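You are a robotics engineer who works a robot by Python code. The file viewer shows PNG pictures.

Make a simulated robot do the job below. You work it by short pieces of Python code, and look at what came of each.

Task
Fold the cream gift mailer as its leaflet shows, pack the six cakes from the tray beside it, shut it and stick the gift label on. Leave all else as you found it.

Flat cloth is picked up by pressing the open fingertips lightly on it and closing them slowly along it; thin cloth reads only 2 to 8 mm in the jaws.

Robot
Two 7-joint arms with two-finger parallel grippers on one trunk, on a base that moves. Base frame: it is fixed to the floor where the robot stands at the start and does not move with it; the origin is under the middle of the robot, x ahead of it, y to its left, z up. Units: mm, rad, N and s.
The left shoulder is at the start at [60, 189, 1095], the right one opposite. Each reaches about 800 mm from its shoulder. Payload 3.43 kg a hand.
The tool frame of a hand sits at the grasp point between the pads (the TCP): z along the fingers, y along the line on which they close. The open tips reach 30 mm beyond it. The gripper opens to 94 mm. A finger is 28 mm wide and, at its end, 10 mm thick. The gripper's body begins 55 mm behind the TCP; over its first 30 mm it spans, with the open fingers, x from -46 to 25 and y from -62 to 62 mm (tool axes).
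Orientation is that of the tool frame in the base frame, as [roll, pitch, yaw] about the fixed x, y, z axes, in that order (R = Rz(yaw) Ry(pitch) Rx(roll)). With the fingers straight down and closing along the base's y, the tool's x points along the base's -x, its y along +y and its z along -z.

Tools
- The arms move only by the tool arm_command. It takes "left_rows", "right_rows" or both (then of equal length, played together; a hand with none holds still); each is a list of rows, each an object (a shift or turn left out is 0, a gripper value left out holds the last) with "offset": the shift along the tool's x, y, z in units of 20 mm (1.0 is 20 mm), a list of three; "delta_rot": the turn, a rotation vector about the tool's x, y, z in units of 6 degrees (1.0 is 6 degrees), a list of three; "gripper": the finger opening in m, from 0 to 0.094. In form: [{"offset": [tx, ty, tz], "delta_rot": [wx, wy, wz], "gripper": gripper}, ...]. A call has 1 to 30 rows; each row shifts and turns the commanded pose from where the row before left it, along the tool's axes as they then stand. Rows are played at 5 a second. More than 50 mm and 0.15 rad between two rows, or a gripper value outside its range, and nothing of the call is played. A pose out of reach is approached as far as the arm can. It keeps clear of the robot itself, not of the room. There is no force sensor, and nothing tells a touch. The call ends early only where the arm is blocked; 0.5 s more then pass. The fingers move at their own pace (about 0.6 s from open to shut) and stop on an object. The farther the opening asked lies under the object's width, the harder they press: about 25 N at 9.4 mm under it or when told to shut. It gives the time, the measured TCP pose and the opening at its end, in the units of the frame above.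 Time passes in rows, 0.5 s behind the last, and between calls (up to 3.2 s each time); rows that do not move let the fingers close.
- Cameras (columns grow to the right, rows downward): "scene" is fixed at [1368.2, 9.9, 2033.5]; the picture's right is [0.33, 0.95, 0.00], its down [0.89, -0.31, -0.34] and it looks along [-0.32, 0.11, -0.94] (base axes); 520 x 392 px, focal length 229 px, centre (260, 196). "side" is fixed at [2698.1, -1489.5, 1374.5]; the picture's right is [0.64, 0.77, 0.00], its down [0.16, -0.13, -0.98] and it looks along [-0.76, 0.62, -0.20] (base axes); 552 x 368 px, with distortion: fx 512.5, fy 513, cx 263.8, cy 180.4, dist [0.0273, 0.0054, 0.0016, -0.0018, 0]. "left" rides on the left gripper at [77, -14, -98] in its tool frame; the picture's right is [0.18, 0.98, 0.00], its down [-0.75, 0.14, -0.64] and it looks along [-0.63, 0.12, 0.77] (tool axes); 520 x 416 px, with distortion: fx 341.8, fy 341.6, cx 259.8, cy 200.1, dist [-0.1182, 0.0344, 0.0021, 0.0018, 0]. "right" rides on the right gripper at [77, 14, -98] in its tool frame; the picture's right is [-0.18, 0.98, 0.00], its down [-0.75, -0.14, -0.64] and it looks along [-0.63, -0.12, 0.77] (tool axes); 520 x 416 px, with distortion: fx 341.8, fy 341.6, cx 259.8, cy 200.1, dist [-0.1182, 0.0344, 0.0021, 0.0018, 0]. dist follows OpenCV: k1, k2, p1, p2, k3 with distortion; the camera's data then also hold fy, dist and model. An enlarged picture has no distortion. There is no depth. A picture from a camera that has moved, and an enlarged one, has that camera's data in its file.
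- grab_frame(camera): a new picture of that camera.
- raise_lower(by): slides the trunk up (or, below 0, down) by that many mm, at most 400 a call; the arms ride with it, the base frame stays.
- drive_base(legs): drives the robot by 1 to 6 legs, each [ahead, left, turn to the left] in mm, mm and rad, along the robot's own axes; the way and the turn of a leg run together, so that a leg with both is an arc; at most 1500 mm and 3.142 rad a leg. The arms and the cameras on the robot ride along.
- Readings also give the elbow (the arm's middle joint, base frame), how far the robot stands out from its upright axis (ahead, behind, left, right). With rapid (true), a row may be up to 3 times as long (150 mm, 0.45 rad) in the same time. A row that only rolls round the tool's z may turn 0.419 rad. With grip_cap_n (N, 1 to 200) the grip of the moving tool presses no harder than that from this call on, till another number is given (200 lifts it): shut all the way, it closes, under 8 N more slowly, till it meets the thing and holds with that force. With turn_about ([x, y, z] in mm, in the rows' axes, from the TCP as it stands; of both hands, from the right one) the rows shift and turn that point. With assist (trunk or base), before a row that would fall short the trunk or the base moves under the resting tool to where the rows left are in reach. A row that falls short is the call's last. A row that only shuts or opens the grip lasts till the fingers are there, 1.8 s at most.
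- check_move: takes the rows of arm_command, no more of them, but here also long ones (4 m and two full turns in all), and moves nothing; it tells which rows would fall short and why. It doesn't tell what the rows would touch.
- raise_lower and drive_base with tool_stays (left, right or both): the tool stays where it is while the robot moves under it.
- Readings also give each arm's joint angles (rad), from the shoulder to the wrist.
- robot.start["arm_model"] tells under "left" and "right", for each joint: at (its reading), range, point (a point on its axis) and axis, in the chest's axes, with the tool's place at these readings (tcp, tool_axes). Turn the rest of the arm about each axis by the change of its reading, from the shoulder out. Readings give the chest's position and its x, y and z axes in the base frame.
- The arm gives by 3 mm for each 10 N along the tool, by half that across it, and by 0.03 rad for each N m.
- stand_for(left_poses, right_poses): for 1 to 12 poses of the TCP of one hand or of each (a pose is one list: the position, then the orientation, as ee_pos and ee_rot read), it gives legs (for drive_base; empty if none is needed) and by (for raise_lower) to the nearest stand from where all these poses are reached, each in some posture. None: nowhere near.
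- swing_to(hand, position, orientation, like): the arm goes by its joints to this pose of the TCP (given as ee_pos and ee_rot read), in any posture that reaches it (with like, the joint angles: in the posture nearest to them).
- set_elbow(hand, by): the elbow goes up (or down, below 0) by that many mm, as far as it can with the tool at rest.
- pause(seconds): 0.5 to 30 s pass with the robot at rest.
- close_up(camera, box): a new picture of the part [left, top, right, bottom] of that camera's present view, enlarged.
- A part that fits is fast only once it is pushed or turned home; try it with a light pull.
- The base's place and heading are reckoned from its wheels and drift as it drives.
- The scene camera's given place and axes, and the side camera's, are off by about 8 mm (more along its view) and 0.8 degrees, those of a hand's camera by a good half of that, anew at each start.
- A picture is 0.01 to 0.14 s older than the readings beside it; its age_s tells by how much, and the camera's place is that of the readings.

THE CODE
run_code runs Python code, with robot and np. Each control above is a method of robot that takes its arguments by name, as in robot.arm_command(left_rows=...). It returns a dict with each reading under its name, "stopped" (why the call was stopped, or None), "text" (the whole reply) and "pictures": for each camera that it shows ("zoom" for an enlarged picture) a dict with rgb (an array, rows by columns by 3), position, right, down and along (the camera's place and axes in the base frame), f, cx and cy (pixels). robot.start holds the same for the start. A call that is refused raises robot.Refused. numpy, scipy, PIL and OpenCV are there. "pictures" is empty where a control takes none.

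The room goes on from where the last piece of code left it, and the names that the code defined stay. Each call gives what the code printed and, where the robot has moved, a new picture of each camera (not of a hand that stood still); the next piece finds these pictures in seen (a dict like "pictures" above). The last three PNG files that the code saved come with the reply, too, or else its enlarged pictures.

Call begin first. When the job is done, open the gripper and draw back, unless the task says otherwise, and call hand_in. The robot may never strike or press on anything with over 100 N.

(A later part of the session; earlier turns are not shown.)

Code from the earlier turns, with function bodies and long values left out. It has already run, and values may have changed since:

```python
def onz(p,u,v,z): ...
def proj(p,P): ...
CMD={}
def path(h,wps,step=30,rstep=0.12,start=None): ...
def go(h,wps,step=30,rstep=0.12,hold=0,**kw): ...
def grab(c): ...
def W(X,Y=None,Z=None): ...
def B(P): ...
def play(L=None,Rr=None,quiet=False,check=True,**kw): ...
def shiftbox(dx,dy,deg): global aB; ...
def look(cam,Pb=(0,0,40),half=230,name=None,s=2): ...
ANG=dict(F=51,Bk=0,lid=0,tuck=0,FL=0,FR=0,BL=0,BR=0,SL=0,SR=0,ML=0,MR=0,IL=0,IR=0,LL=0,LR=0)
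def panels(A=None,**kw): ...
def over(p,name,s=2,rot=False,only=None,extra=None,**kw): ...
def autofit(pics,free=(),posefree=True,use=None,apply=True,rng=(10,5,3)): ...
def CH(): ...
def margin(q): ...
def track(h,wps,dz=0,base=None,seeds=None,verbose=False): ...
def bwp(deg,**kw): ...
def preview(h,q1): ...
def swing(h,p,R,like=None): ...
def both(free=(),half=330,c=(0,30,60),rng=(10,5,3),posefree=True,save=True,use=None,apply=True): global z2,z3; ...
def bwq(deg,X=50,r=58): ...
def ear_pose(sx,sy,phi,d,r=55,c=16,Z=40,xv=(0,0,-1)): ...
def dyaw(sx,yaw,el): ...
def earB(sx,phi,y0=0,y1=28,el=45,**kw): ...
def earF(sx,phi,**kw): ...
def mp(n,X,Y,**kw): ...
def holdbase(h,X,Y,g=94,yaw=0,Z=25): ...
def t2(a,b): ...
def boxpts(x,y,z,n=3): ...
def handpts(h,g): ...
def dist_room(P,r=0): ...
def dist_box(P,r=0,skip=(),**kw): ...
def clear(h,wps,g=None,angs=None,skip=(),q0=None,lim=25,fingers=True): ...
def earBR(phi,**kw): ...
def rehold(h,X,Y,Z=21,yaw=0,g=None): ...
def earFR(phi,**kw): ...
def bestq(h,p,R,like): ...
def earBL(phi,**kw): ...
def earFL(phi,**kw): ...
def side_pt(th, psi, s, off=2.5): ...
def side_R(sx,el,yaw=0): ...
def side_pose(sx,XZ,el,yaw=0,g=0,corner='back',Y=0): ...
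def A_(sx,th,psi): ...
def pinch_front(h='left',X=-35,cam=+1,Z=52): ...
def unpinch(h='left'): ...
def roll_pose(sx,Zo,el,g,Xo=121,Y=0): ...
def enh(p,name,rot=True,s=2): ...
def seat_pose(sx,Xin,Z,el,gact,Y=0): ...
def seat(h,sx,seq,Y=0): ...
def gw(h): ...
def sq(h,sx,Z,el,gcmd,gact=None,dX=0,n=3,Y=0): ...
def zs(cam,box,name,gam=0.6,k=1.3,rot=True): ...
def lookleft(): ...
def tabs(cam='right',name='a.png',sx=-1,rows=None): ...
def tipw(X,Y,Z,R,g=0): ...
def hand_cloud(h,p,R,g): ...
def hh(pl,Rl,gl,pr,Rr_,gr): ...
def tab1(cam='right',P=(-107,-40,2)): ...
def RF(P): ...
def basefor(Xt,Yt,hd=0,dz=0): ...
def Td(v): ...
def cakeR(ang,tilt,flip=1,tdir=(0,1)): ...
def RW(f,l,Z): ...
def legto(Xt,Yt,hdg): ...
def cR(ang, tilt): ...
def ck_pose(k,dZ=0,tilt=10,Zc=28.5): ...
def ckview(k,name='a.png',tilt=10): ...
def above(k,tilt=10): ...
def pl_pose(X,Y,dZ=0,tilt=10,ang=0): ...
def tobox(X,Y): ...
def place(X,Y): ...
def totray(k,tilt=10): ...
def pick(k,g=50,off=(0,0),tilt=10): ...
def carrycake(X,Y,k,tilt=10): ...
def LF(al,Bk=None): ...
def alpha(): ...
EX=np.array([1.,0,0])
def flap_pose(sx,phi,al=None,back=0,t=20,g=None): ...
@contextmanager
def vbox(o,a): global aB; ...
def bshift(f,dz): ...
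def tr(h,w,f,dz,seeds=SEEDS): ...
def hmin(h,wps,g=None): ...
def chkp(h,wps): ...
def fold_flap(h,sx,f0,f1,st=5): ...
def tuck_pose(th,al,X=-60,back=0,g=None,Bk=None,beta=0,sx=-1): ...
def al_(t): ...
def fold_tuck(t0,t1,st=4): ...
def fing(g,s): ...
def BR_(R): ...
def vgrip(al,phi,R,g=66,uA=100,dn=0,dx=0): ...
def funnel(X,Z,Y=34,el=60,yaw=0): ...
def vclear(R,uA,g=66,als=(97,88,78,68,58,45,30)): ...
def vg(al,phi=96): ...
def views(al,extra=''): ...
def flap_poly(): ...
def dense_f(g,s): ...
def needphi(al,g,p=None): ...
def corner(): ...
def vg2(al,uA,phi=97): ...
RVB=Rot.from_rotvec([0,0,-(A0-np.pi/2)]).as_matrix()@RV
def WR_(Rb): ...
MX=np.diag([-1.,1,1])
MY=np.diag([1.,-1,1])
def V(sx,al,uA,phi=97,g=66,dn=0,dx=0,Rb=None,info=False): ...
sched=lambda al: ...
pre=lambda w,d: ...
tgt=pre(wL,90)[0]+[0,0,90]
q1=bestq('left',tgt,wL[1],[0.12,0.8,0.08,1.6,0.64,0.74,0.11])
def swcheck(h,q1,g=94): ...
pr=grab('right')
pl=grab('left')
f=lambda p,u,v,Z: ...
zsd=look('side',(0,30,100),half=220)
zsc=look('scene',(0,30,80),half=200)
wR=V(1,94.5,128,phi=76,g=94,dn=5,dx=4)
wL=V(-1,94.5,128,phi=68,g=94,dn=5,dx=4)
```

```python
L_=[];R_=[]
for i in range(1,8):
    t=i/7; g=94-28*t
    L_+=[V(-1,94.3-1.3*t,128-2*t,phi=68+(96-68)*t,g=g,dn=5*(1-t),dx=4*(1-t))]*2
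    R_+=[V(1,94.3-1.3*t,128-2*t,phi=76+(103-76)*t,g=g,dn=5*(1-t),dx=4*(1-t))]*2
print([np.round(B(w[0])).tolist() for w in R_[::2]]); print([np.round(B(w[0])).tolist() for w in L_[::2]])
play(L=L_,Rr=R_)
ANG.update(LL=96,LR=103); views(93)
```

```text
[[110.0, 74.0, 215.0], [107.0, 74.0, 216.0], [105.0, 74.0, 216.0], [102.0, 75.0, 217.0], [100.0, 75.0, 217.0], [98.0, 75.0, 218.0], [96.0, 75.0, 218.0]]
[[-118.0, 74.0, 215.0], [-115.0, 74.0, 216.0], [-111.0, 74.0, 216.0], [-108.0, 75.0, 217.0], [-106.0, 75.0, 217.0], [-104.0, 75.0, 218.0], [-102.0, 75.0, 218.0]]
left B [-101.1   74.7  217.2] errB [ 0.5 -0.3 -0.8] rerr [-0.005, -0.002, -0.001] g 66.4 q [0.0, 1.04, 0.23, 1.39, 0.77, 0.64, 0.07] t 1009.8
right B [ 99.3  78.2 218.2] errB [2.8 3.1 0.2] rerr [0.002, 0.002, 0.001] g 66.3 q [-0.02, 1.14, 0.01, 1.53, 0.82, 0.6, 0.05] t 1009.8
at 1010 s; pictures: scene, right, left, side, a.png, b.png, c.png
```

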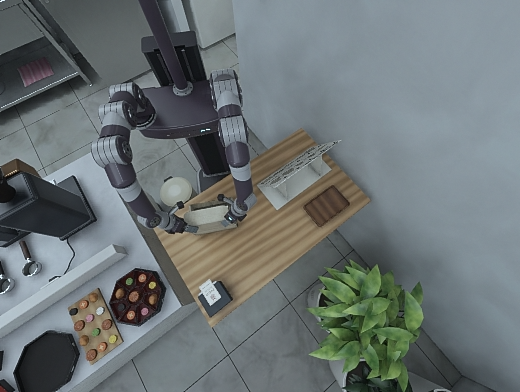

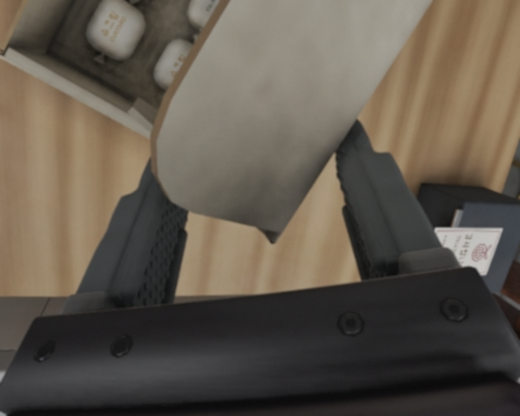

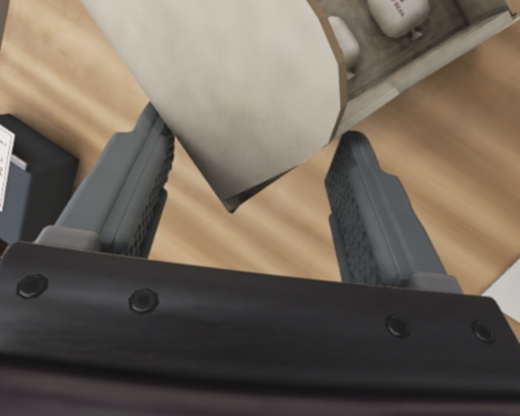

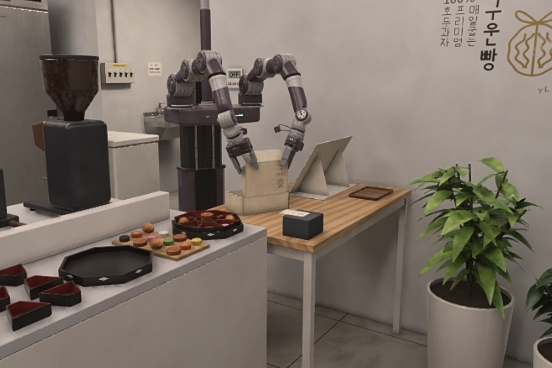

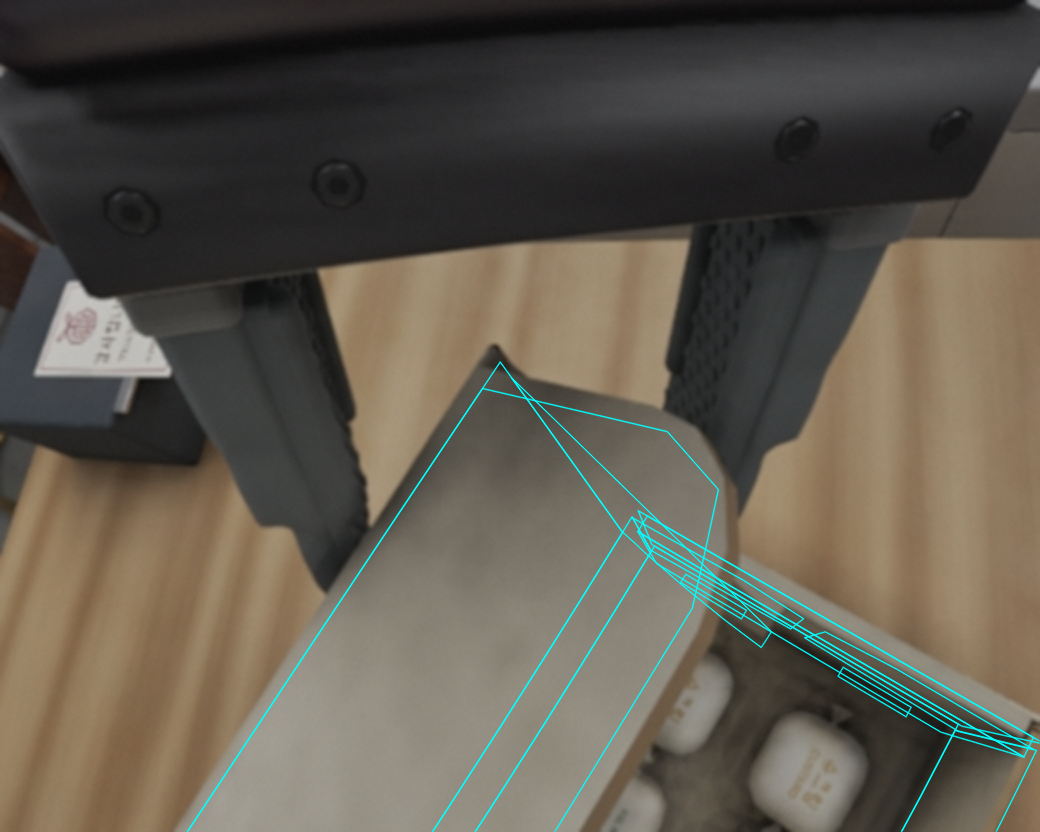

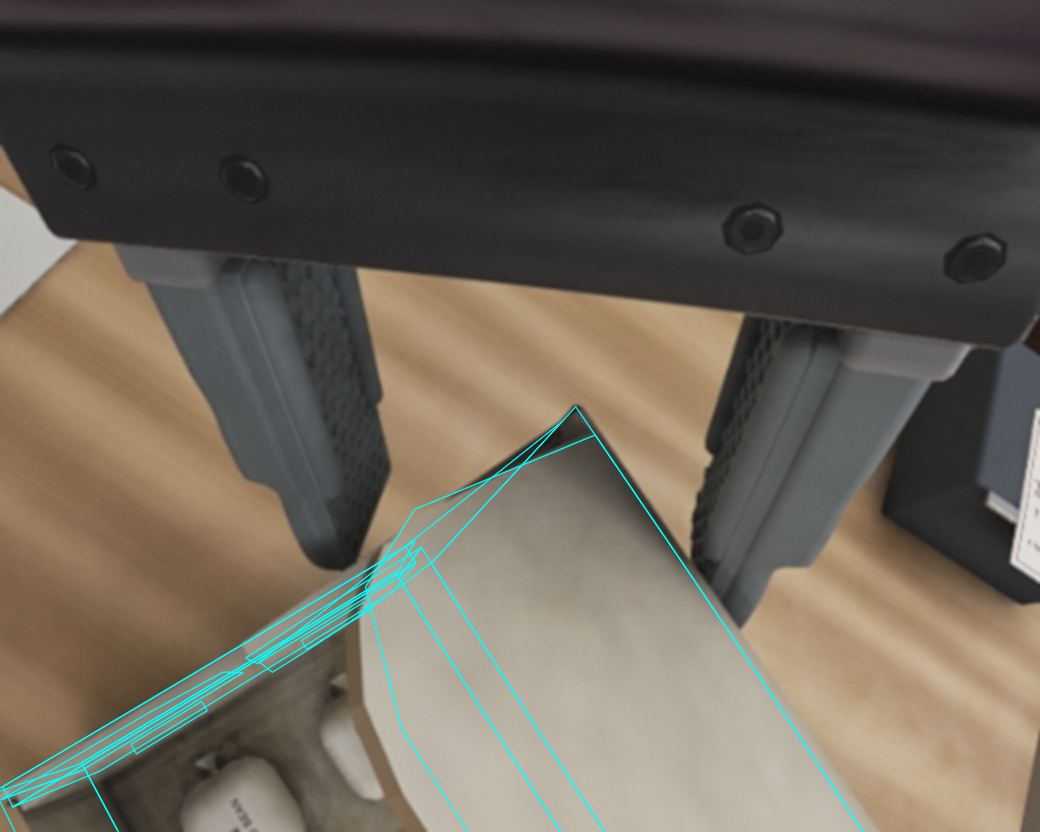

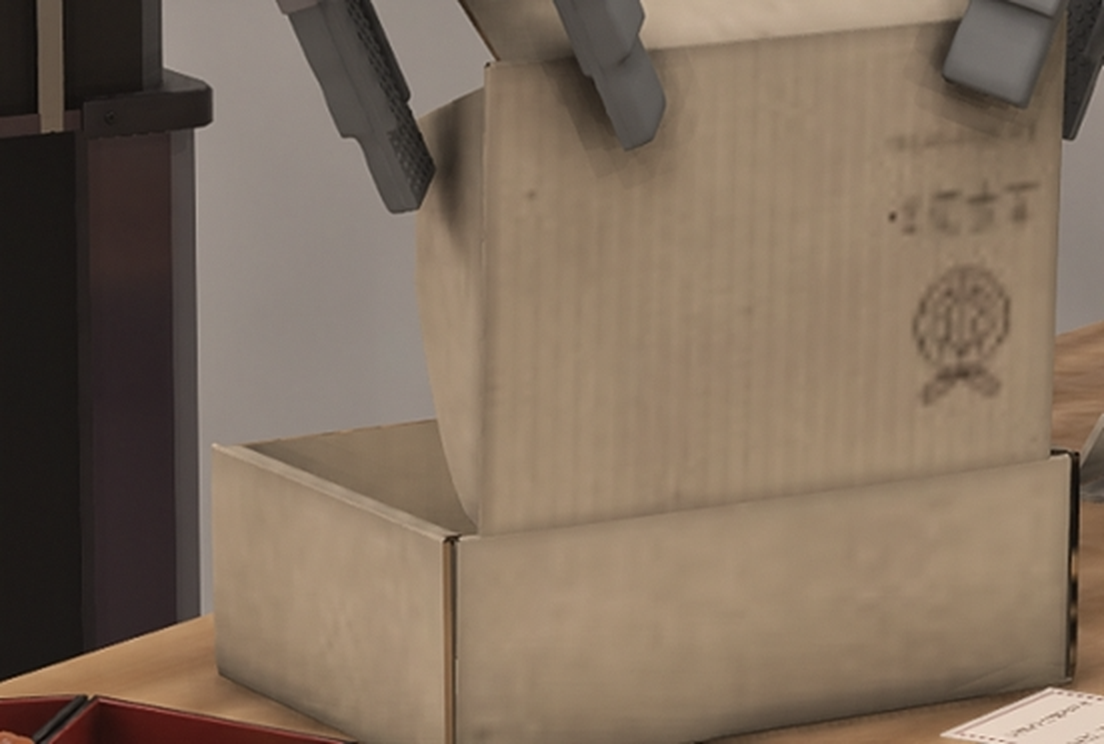

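```python
sch=lambda al: np.interp(al,[30,50,60,93],[76,76,85,126])
def vv(als,pL=98,pR=103,**k):
    play(L=[V(-1,a,sch(a),phi=pL,**k) for a in als],Rr=[V(1,a,sch(a),phi=pR,**k) for a in als])
print([(a,V(1,a,sch(a),phi=100,info=True)[1]) for a in (93,82,70,60,50)])
als=(93,82,70,60,50,40,30)
clear('right',[V(1,a,sch(a),phi=100) for a in als],angs=[dict(lid=180-ANG['Bk']-a,LL=100,LR=100) for a in als],lim=20)
vv([92,90.5,89,87.5,86,84.5,83,82,82])
views(82)
```

```text
[(93, (41, 107)), (82, (46, 104)), (70, (48, 101)), (60, (47, 98)), (50, (46, 99))]
right clear: {('finger', 'lid'): (0, 6), ('finger', 'tuck'): (4, 1), ('finger', 'LR'): (0, 6), ('finger', 'FR'): (19, 6), ('finger', 'SR'): (13, 6), ('finger', 'IR'): (16, 6)}
left B [-99.8  52.3 206.2] errB [-0.3  1.3  0.6] rerr [-0.003, -0.001, -0.004] g 66.2 q [0.0, 1.0, 0.3, 1.45, 0.86, 0.57, -0.04] t 1012.4
right B [ 97.   52.6 204.8] errB [ 1.6  1.6 -0.8] rerr [0.004, 0.003, -0.001] g 66.3 q [-0.03, 1.1, 0.07, 1.6, 0.94, 0.54, -0.08] t 1012.4
at 1012 s; pictures: scene, right, left, side, a.png, b.png, c.png
```

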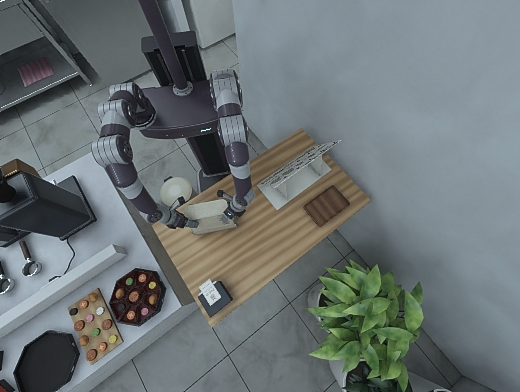

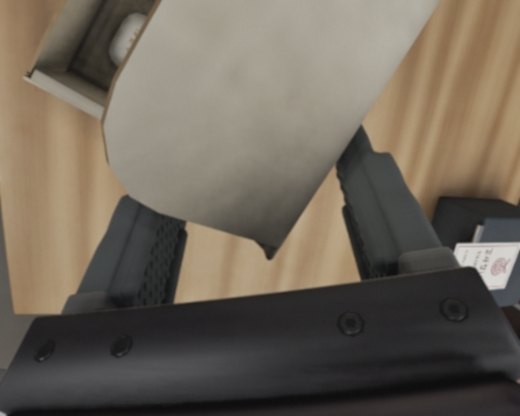

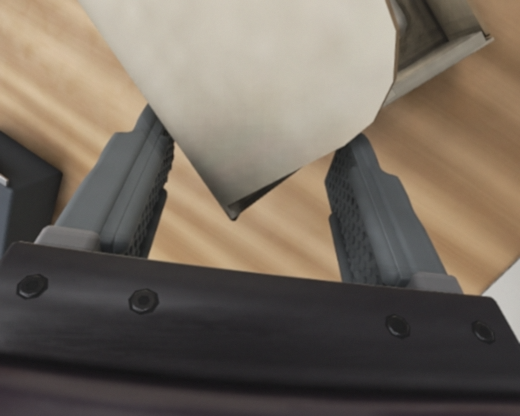

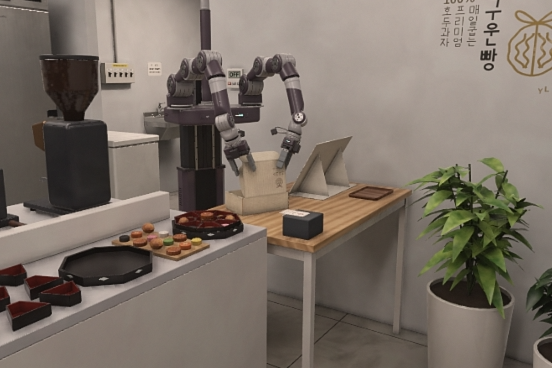

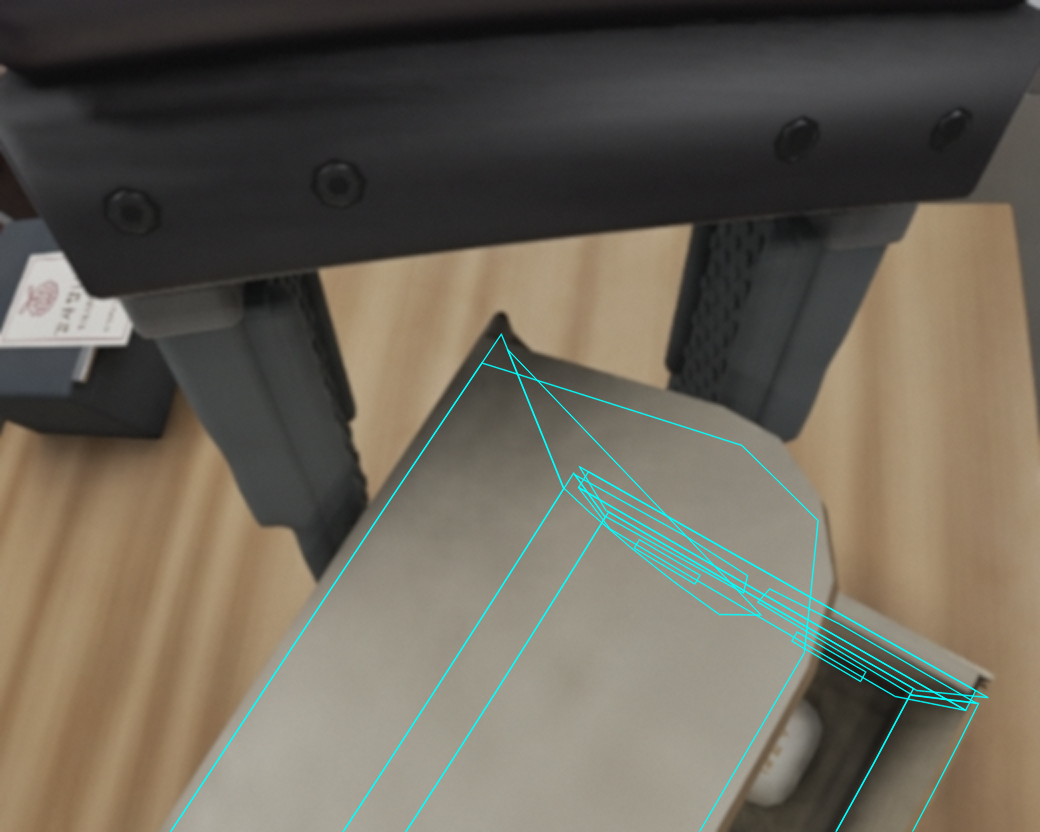

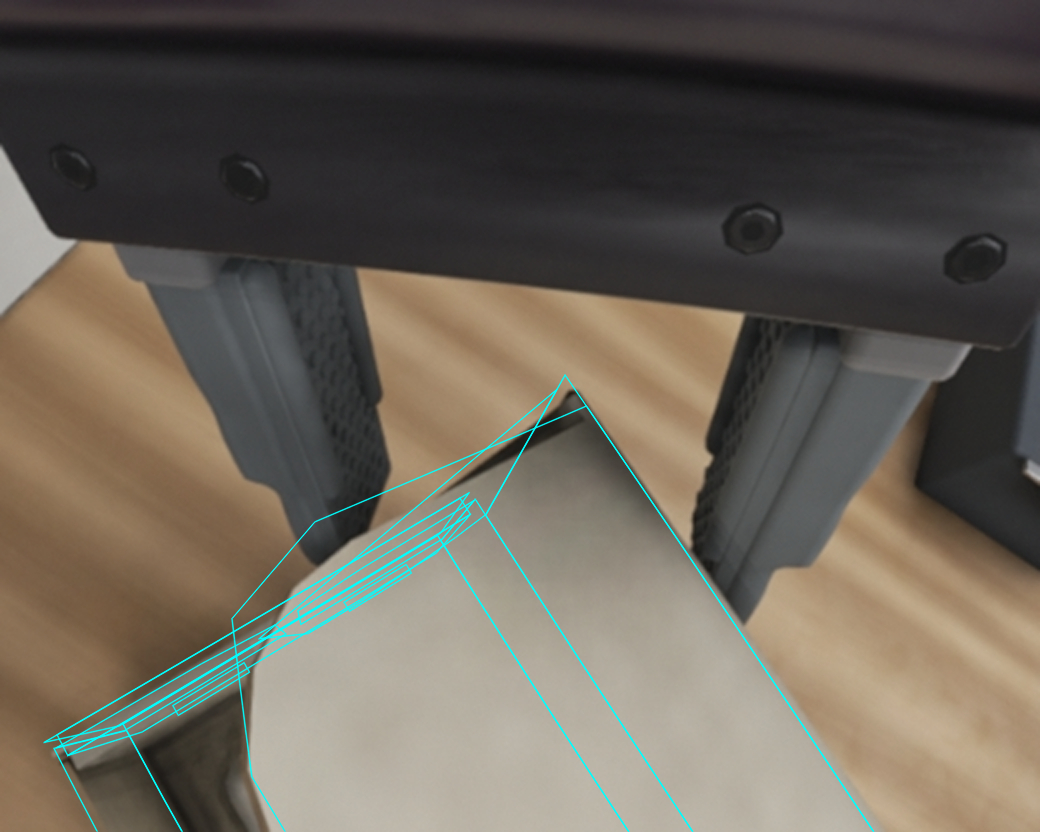

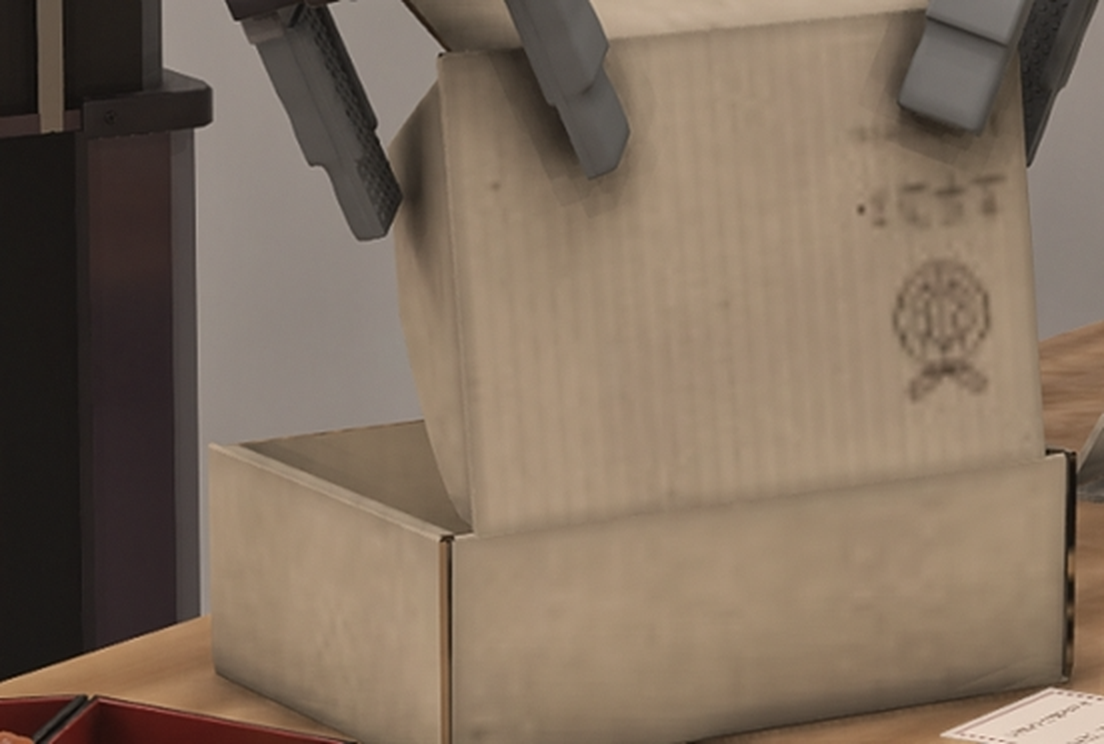

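```python
shiftbox(4,0,0)
zsc=look('scene',(-70,30,110),half=130,name='a.png')
pl=grab('left'); z=zs('left',[200,60,400,220],'b.png',0.8,1.1)
for LL in (85,90,95,100):
    q=proj(z,W(panels(LL=LL)['LL'][1][[6,5,4]])); print(LL,np.round((np.array([520,416])-q)*2).tolist())
q=proj(z,W(panels()['lid'][1][[3]])); print('lid corner',np.round((np.array([520,416])-q)*2).tolist())
over(zsc,'c.png',only=('LL','lid','SL','IL'),LL=93)
```

```text
box moved 4 0 0 -> [ 982.7 -119.   800.5] -8.449521793292279
85 [[858.0, 43.0], [-1.0, 531.0], [145.0, 545.0]]
90 [[858.0, 43.0], [34.0, 603.0], [171.0, 596.0]]
95 [[858.0, 43.0], [78.0, 673.0], [202.0, 645.0]]
100 [[858.0, 43.0], [128.0, 738.0], [237.0, 690.0]]
lid corner [[881.0, 9.0]]
at 1012 s; pictures: a.png, b.png, c.png
```

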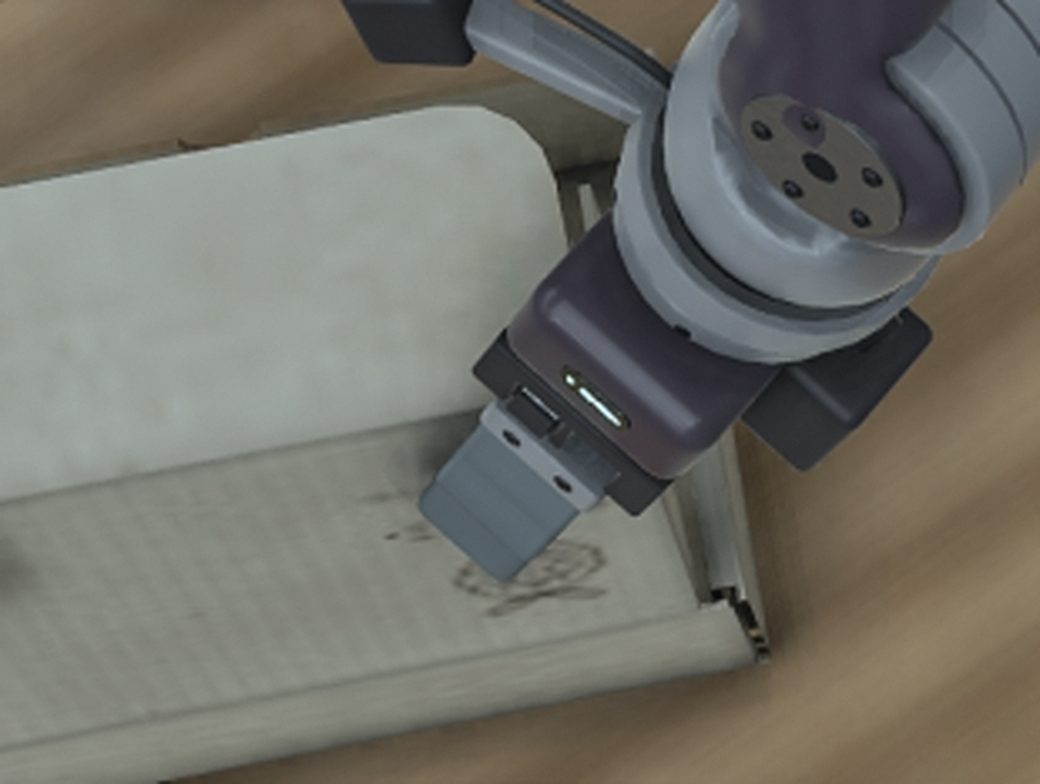

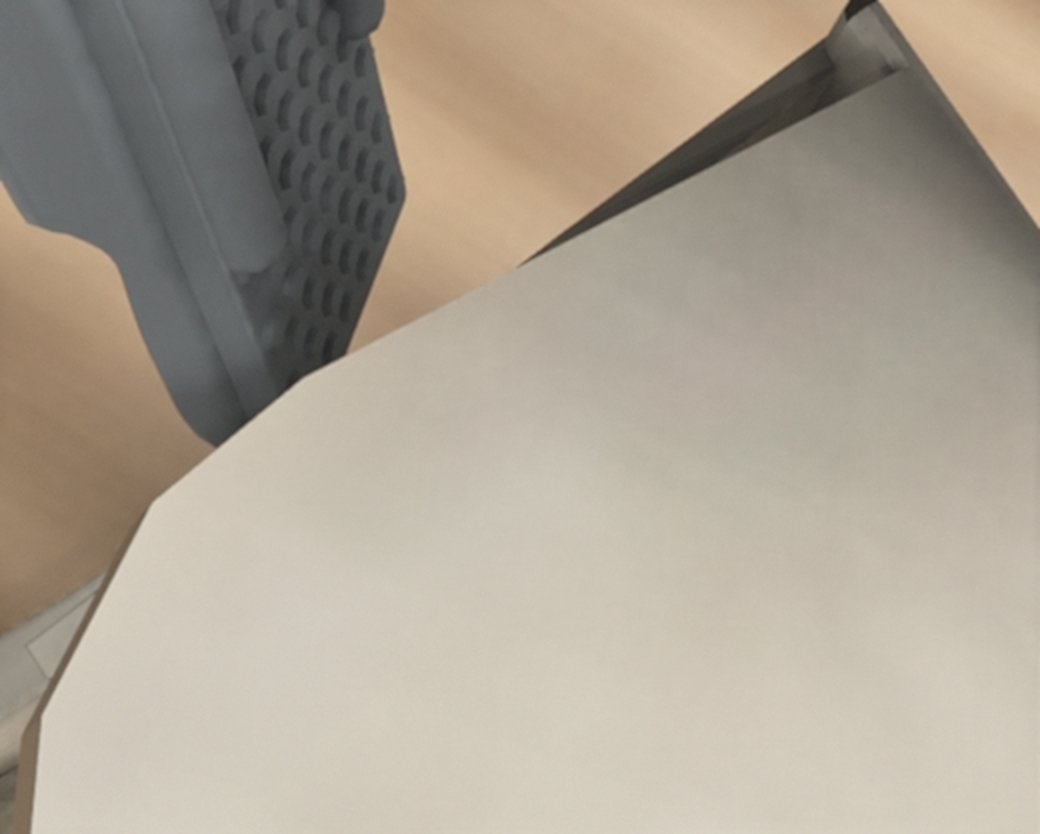

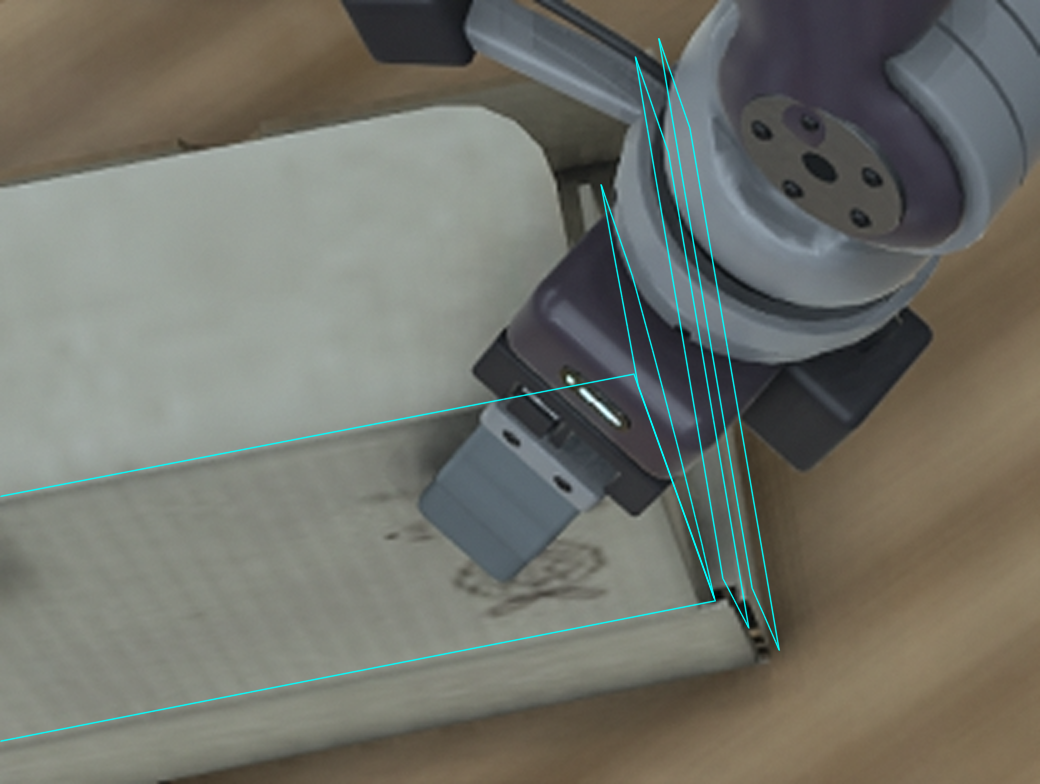

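```python
vv([82,82,81,79.5,78,76.5,75,73.5,72,70.5,69,68,68],97,107)
ANG.update(LL=96,LR=106); views(68)
zsc=look('scene',(0,10,110),half=190,name='d.png')
```

```text
left B [-100.3   28.9  185. ] errB [-0.2 -0.   0.7] rerr [-0.003, -0.004, 0.001] g 65.8 q [-0.0, 0.99, 0.38, 1.47, 0.99, 0.52, -0.18] t 1015.1
right B [ 94.1  31.1 184.5] errB [2.6 2.1 0.2] rerr [0.005, 0.004, -0.001] g 66.2 q [-0.03, 1.1, 0.14, 1.63, 1.08, 0.49, -0.24] t 1015.1
at 1015 s; pictures: scene, right, left, side, b.png, c.png, d.png
```

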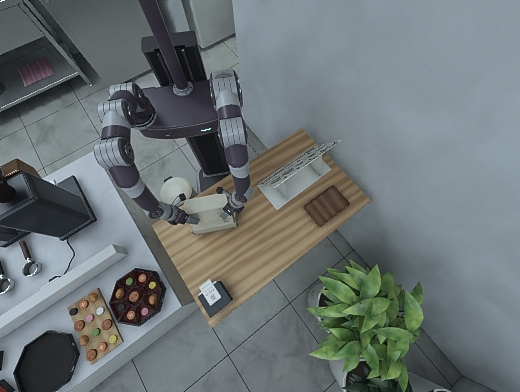

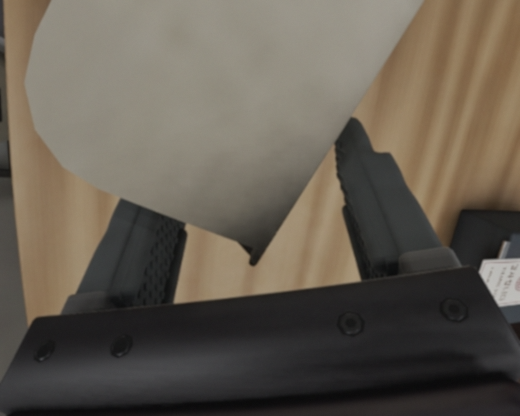

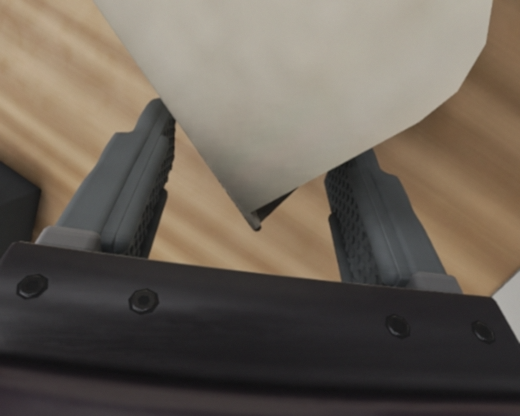

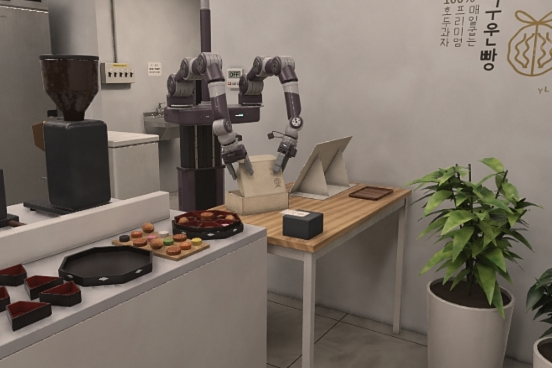

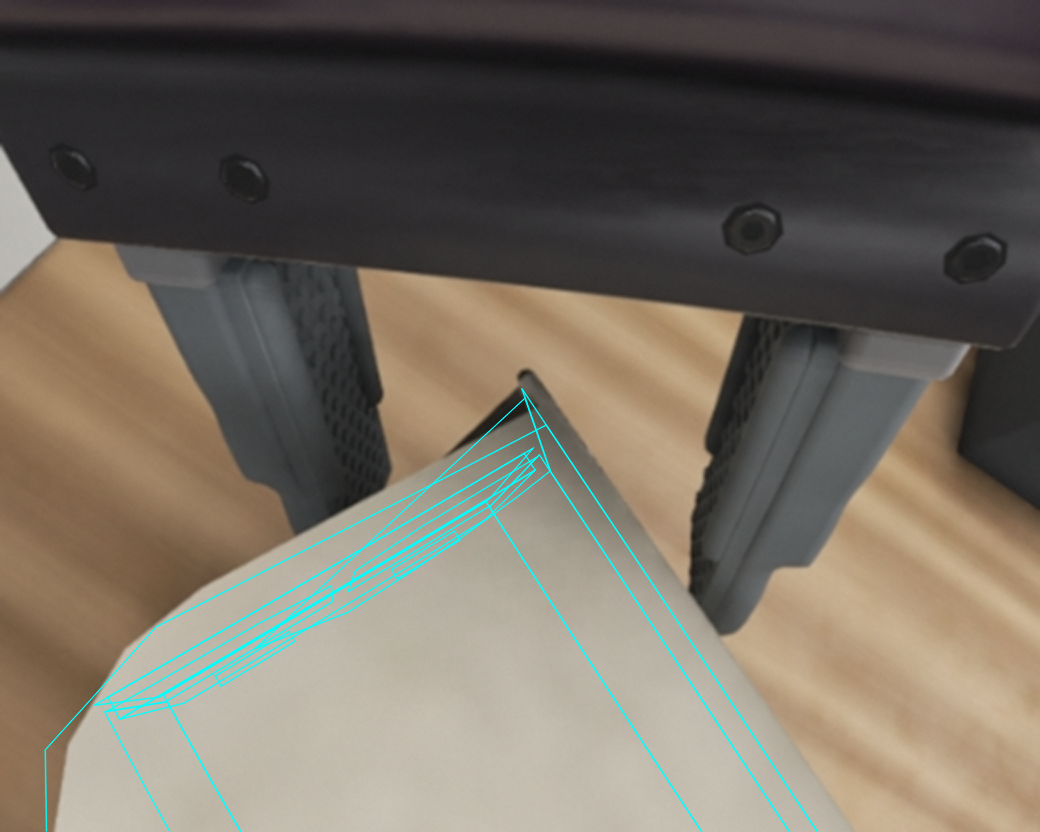

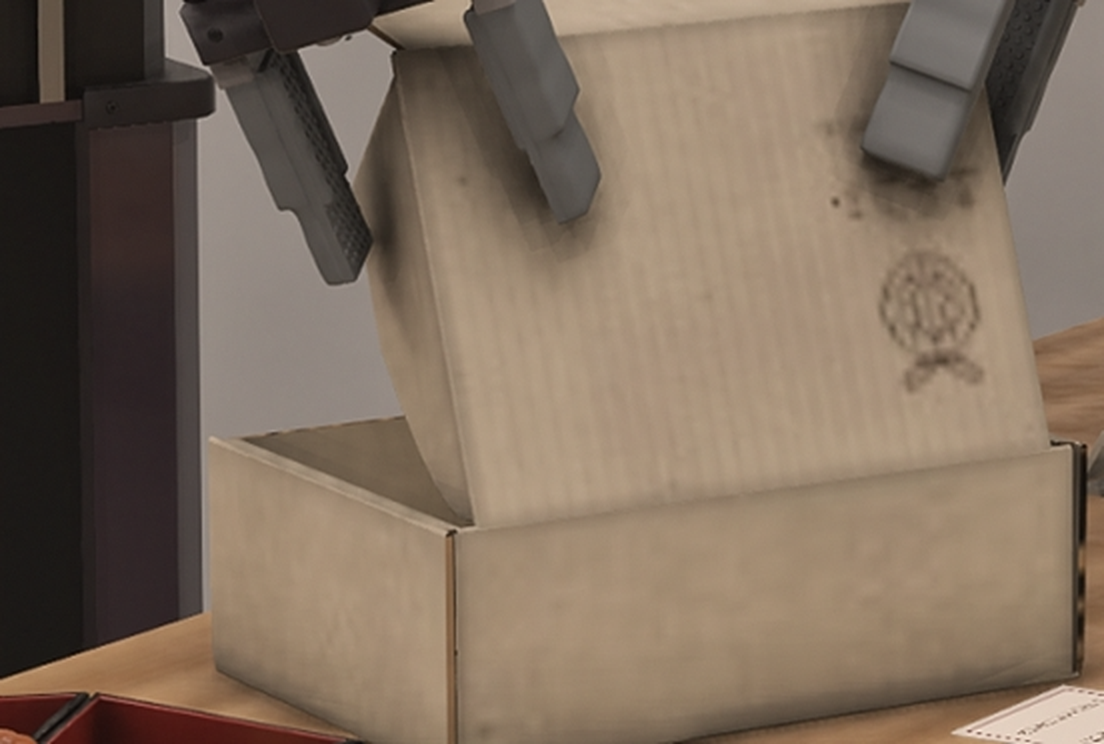

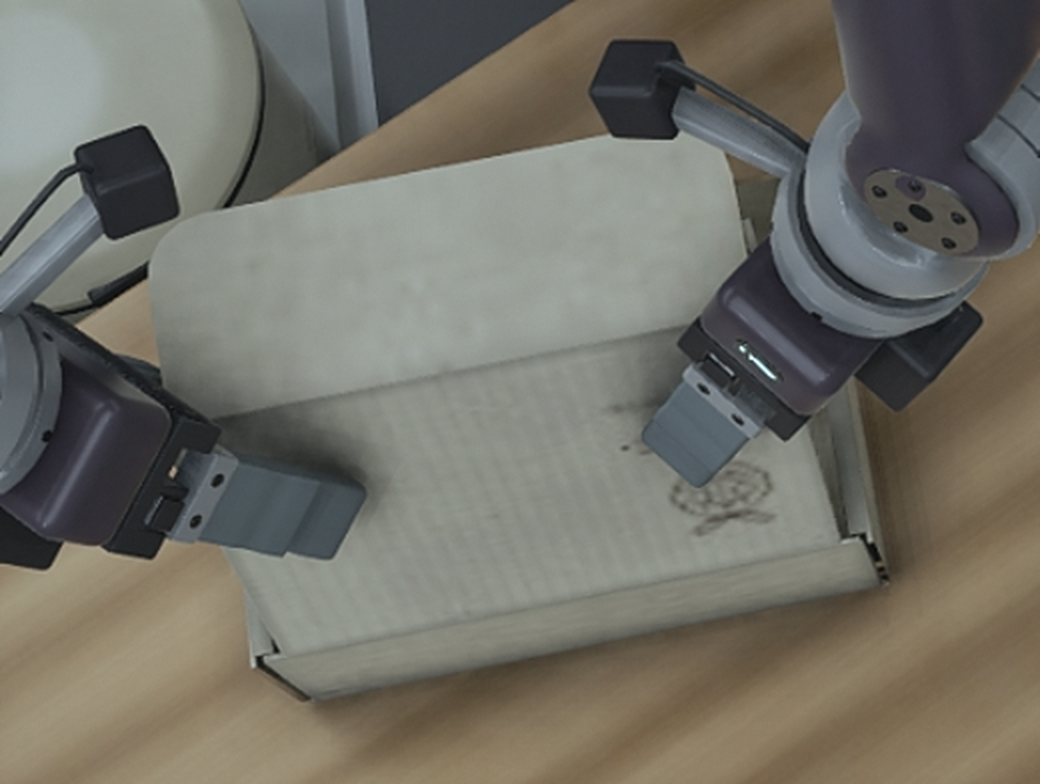

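```python
shiftbox(-1.5,0,0)
vv([66,64,62,60,58,56,54,52,50,48,48],97,103)
ANG.update(LL=96,LR=102); views(48)
zsc=look('scene',(0,0,100),half=190,name='d.png')
```

```text
box moved -1.5 0 0 -> [ 983.  -117.5  800.5] -8.449521793292279
left B [-101.4    9.4  154. ] errB [-1.  -0.3  0.4] rerr [-0.005, -0.002, 0.001] g 65.8 q [0.0, 1.02, 0.46, 1.44, 1.11, 0.48, -0.32] t 1017.5
right B [ 95.7  12.9 153.4] errB [ 0.1  3.2 -0.2] rerr [0.003, 0.005, 0.0] g 66.3 q [-0.03, 1.13, 0.22, 1.6, 1.23, 0.46, -0.42] t 1017.5
at 1018 s; pictures: scene, right, left, side, b.png, c.png, d.png
```

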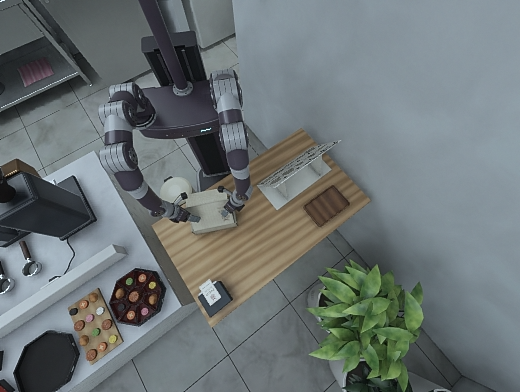

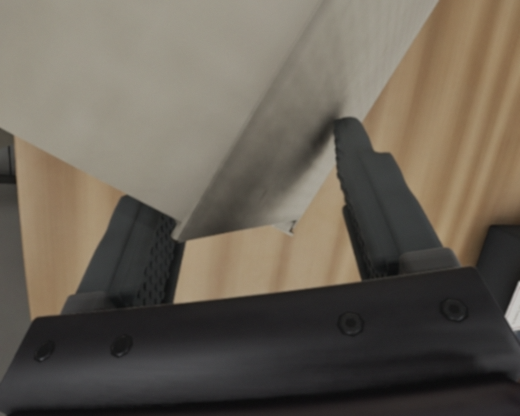

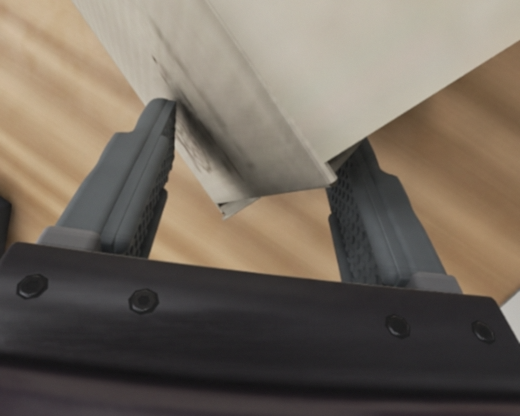

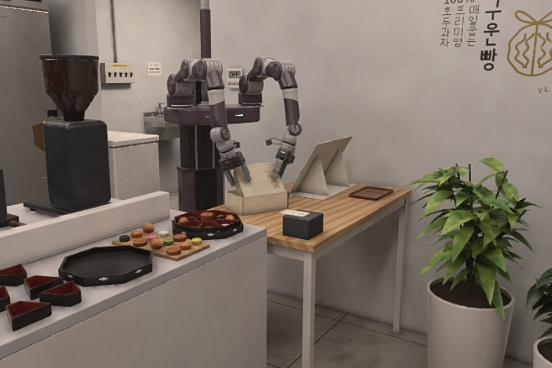

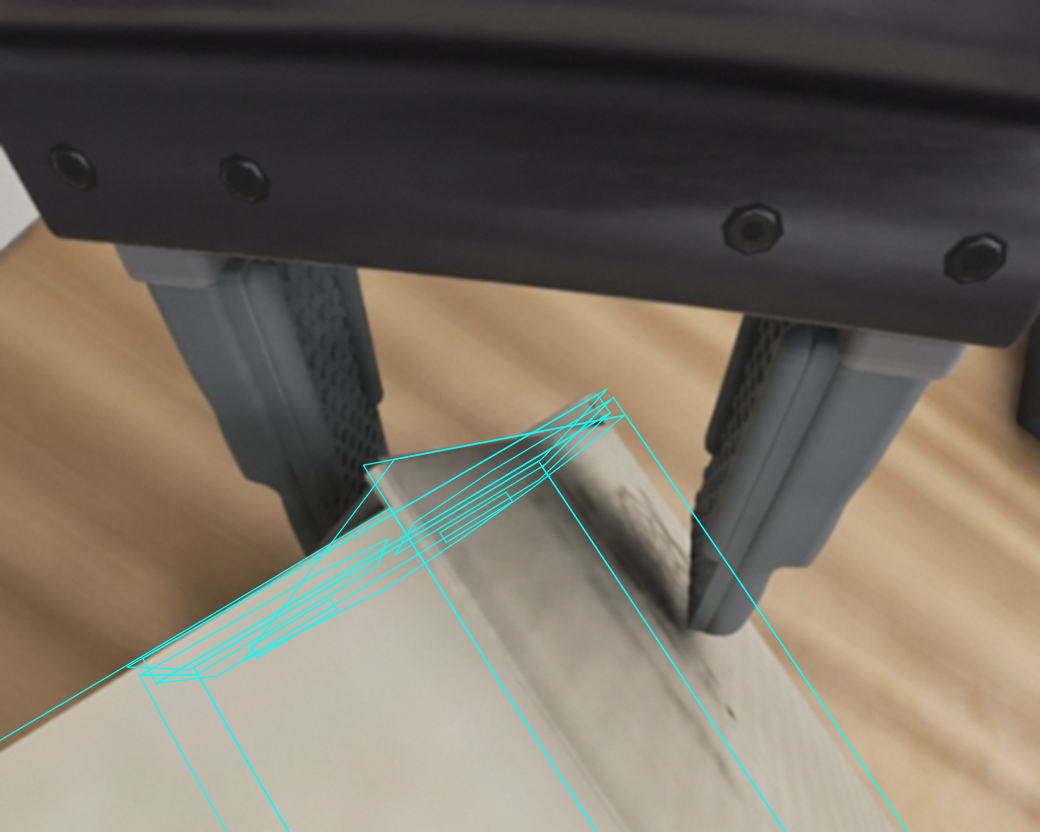

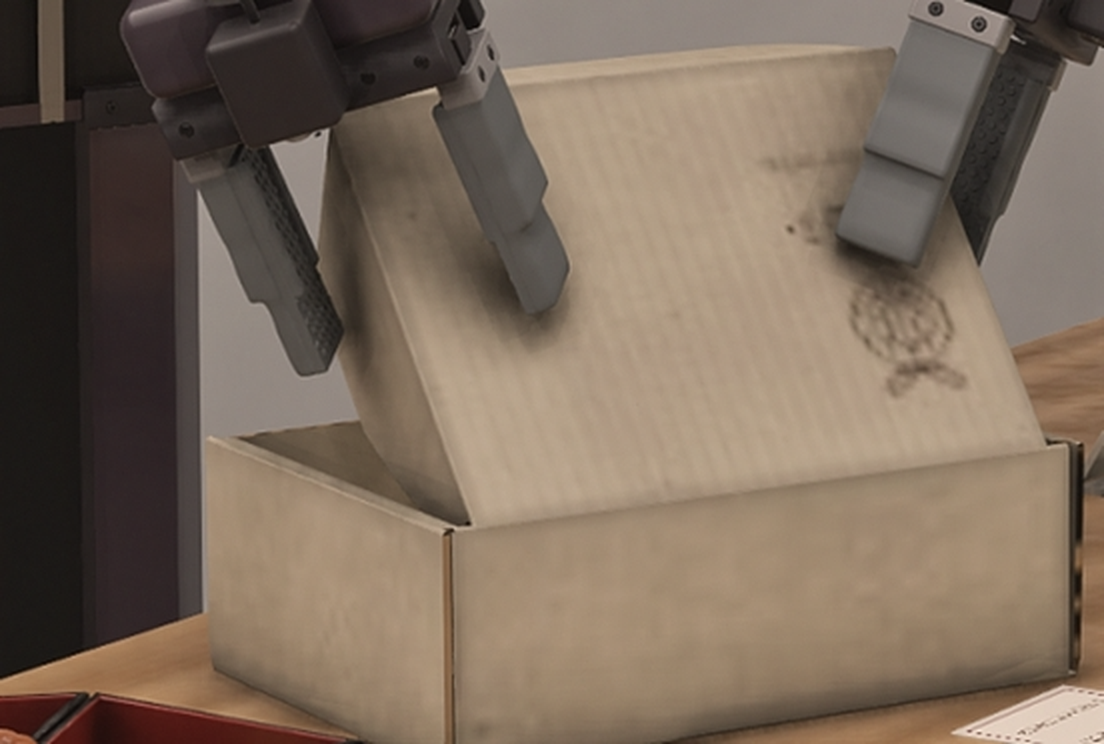

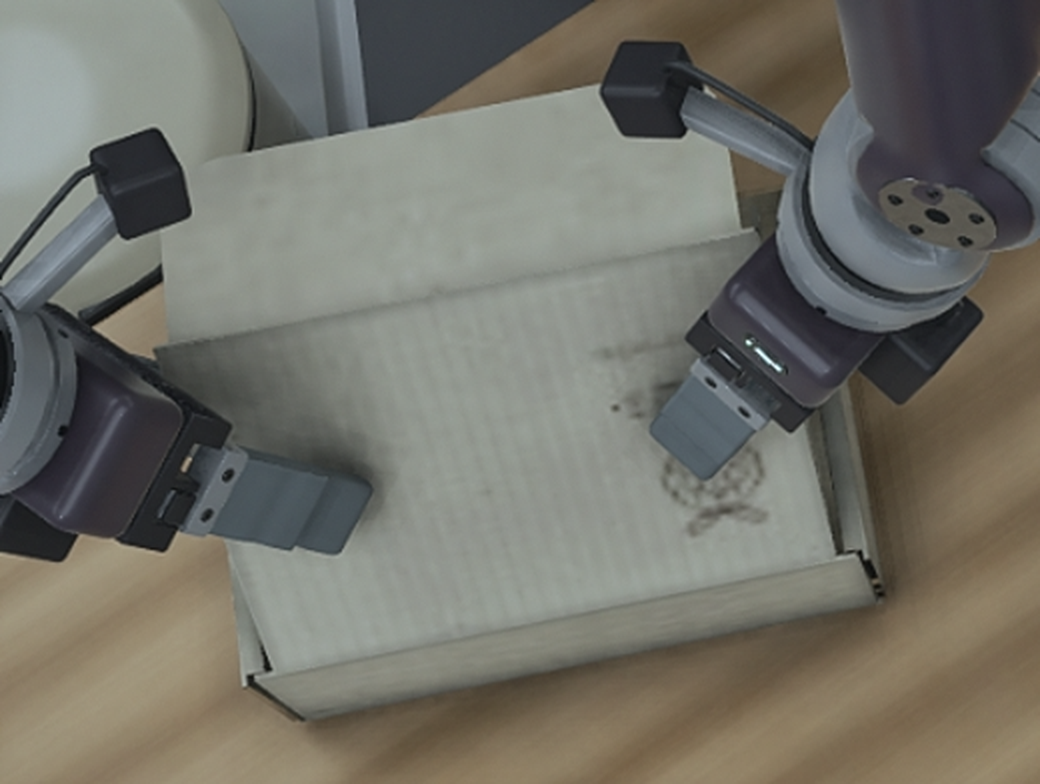

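```python
def PA(sx,al,uA,XA,g=94,dn=0,Rb=None):
    Rb=RVB if Rb is None else Rb
    H,u,w=LF(al); sB=np.sign(Rb[0,1]); FA=fing(g,-sB)@Rb.T; tipA=Rb@[0,-sB*g/2,30]
    p=H+XA*EX+uA*u-tipA; A=p+FA-H; m=A@u<149
    p=p-w*((A@w)[m].max()+1.5+dn)
    return (W(p),WR_(Rb),g) if sx>0 else (W(MX@p),WR_(MX@Rb@MY),g)
XA={}
for h,sx in (('left',-1),('right',1)):
    p,R=CMD[h]; sA=-np.sign(BR_(R)[0,1])*sx; t=B(p+R@[0,sA*33,30]); XA[sx]=abs(t[0]); print(h,np.round(t,1),np.round(B(p),1),np.round(B(PA(sx,48,76,XA[sx],66)[0]),1))
als=(48,40,30,20,12,6)
for h,sx in (('left',-1),('right',1)):
    wps=[PA(sx,a,76,XA[sx]+3) for a in als]
    clear(h,wps,angs=[dict(lid=180-ANG['Bk']-a,LL=90,LR=90) for a in als],lim=20); print(chkp(h,wps))
```

```text
left [-65.8  32.  136.2] [-100.4    9.8  153.6] [-100.4    9.8  153.6]
right [ 61.   32.  136.2] [ 95.5   9.8 153.6] [ 95.5   9.8 153.6]
left clear: {('finger', 'lid'): (0, 5), ('finger', 'LL'): (16, 0), ('finger', 'FL'): (9, 4), ('finger', 'SL'): (6, 3), ('finger', 'IL'): (13, 3), ('finger', 'F'): (10, 5)}
every row is in reach (6)
right clear: {('finger', 'lid'): (0, 5), ('finger', 'LR'): (11, 0), ('finger', 'F'): (6, 5), ('finger', 'FR'): (4, 4), ('finger', 'SR'): (1, 4), ('finger', 'IR'): (8, 3)}
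every row is in reach (6)
at 1018 s; pictures: scene, side
```

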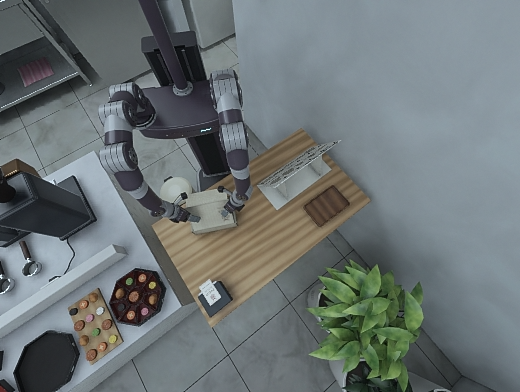

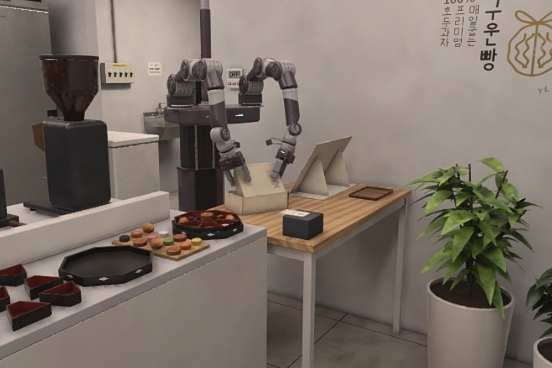

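```python
L_=[];R_=[]
for i in range(1,8):
    t=i/7
    L_.append(PA(-1,48-3*t,76,XA[-1]+(75-XA[-1])*t,66+28*t)); R_.append(PA(1,48-3*t,76,XA[1]+(74-XA[1])*t,66+28*t))
for a in (43,41,39,37,35,33,31,30,30):
    L_.append(PA(-1,a,76,75)); R_.append(PA(1,a,76,74))
play(L=L_,Rr=R_)
ANG.update(LL=90,LR=90); views(30)
```

```text
left B [-118.7  -17.1  128.3] errB [ 0.3  0.7 -1.1] rerr [-0.004, -0.005, 0.005] g 94.2 q [0.05, 1.01, 0.59, 1.41, 1.23, 0.45, -0.52] t 1020.9
right B [119.9 -14.7 130.8] errB [1.9 3.  1.4] rerr [0.002, 0.009, -0.004] g 93.9 q [0.04, 1.13, 0.34, 1.59, 1.37, 0.44, -0.64] t 1020.9
at 1021 s; pictures: scene, right, left, side, a.png, b.png, c.png
```

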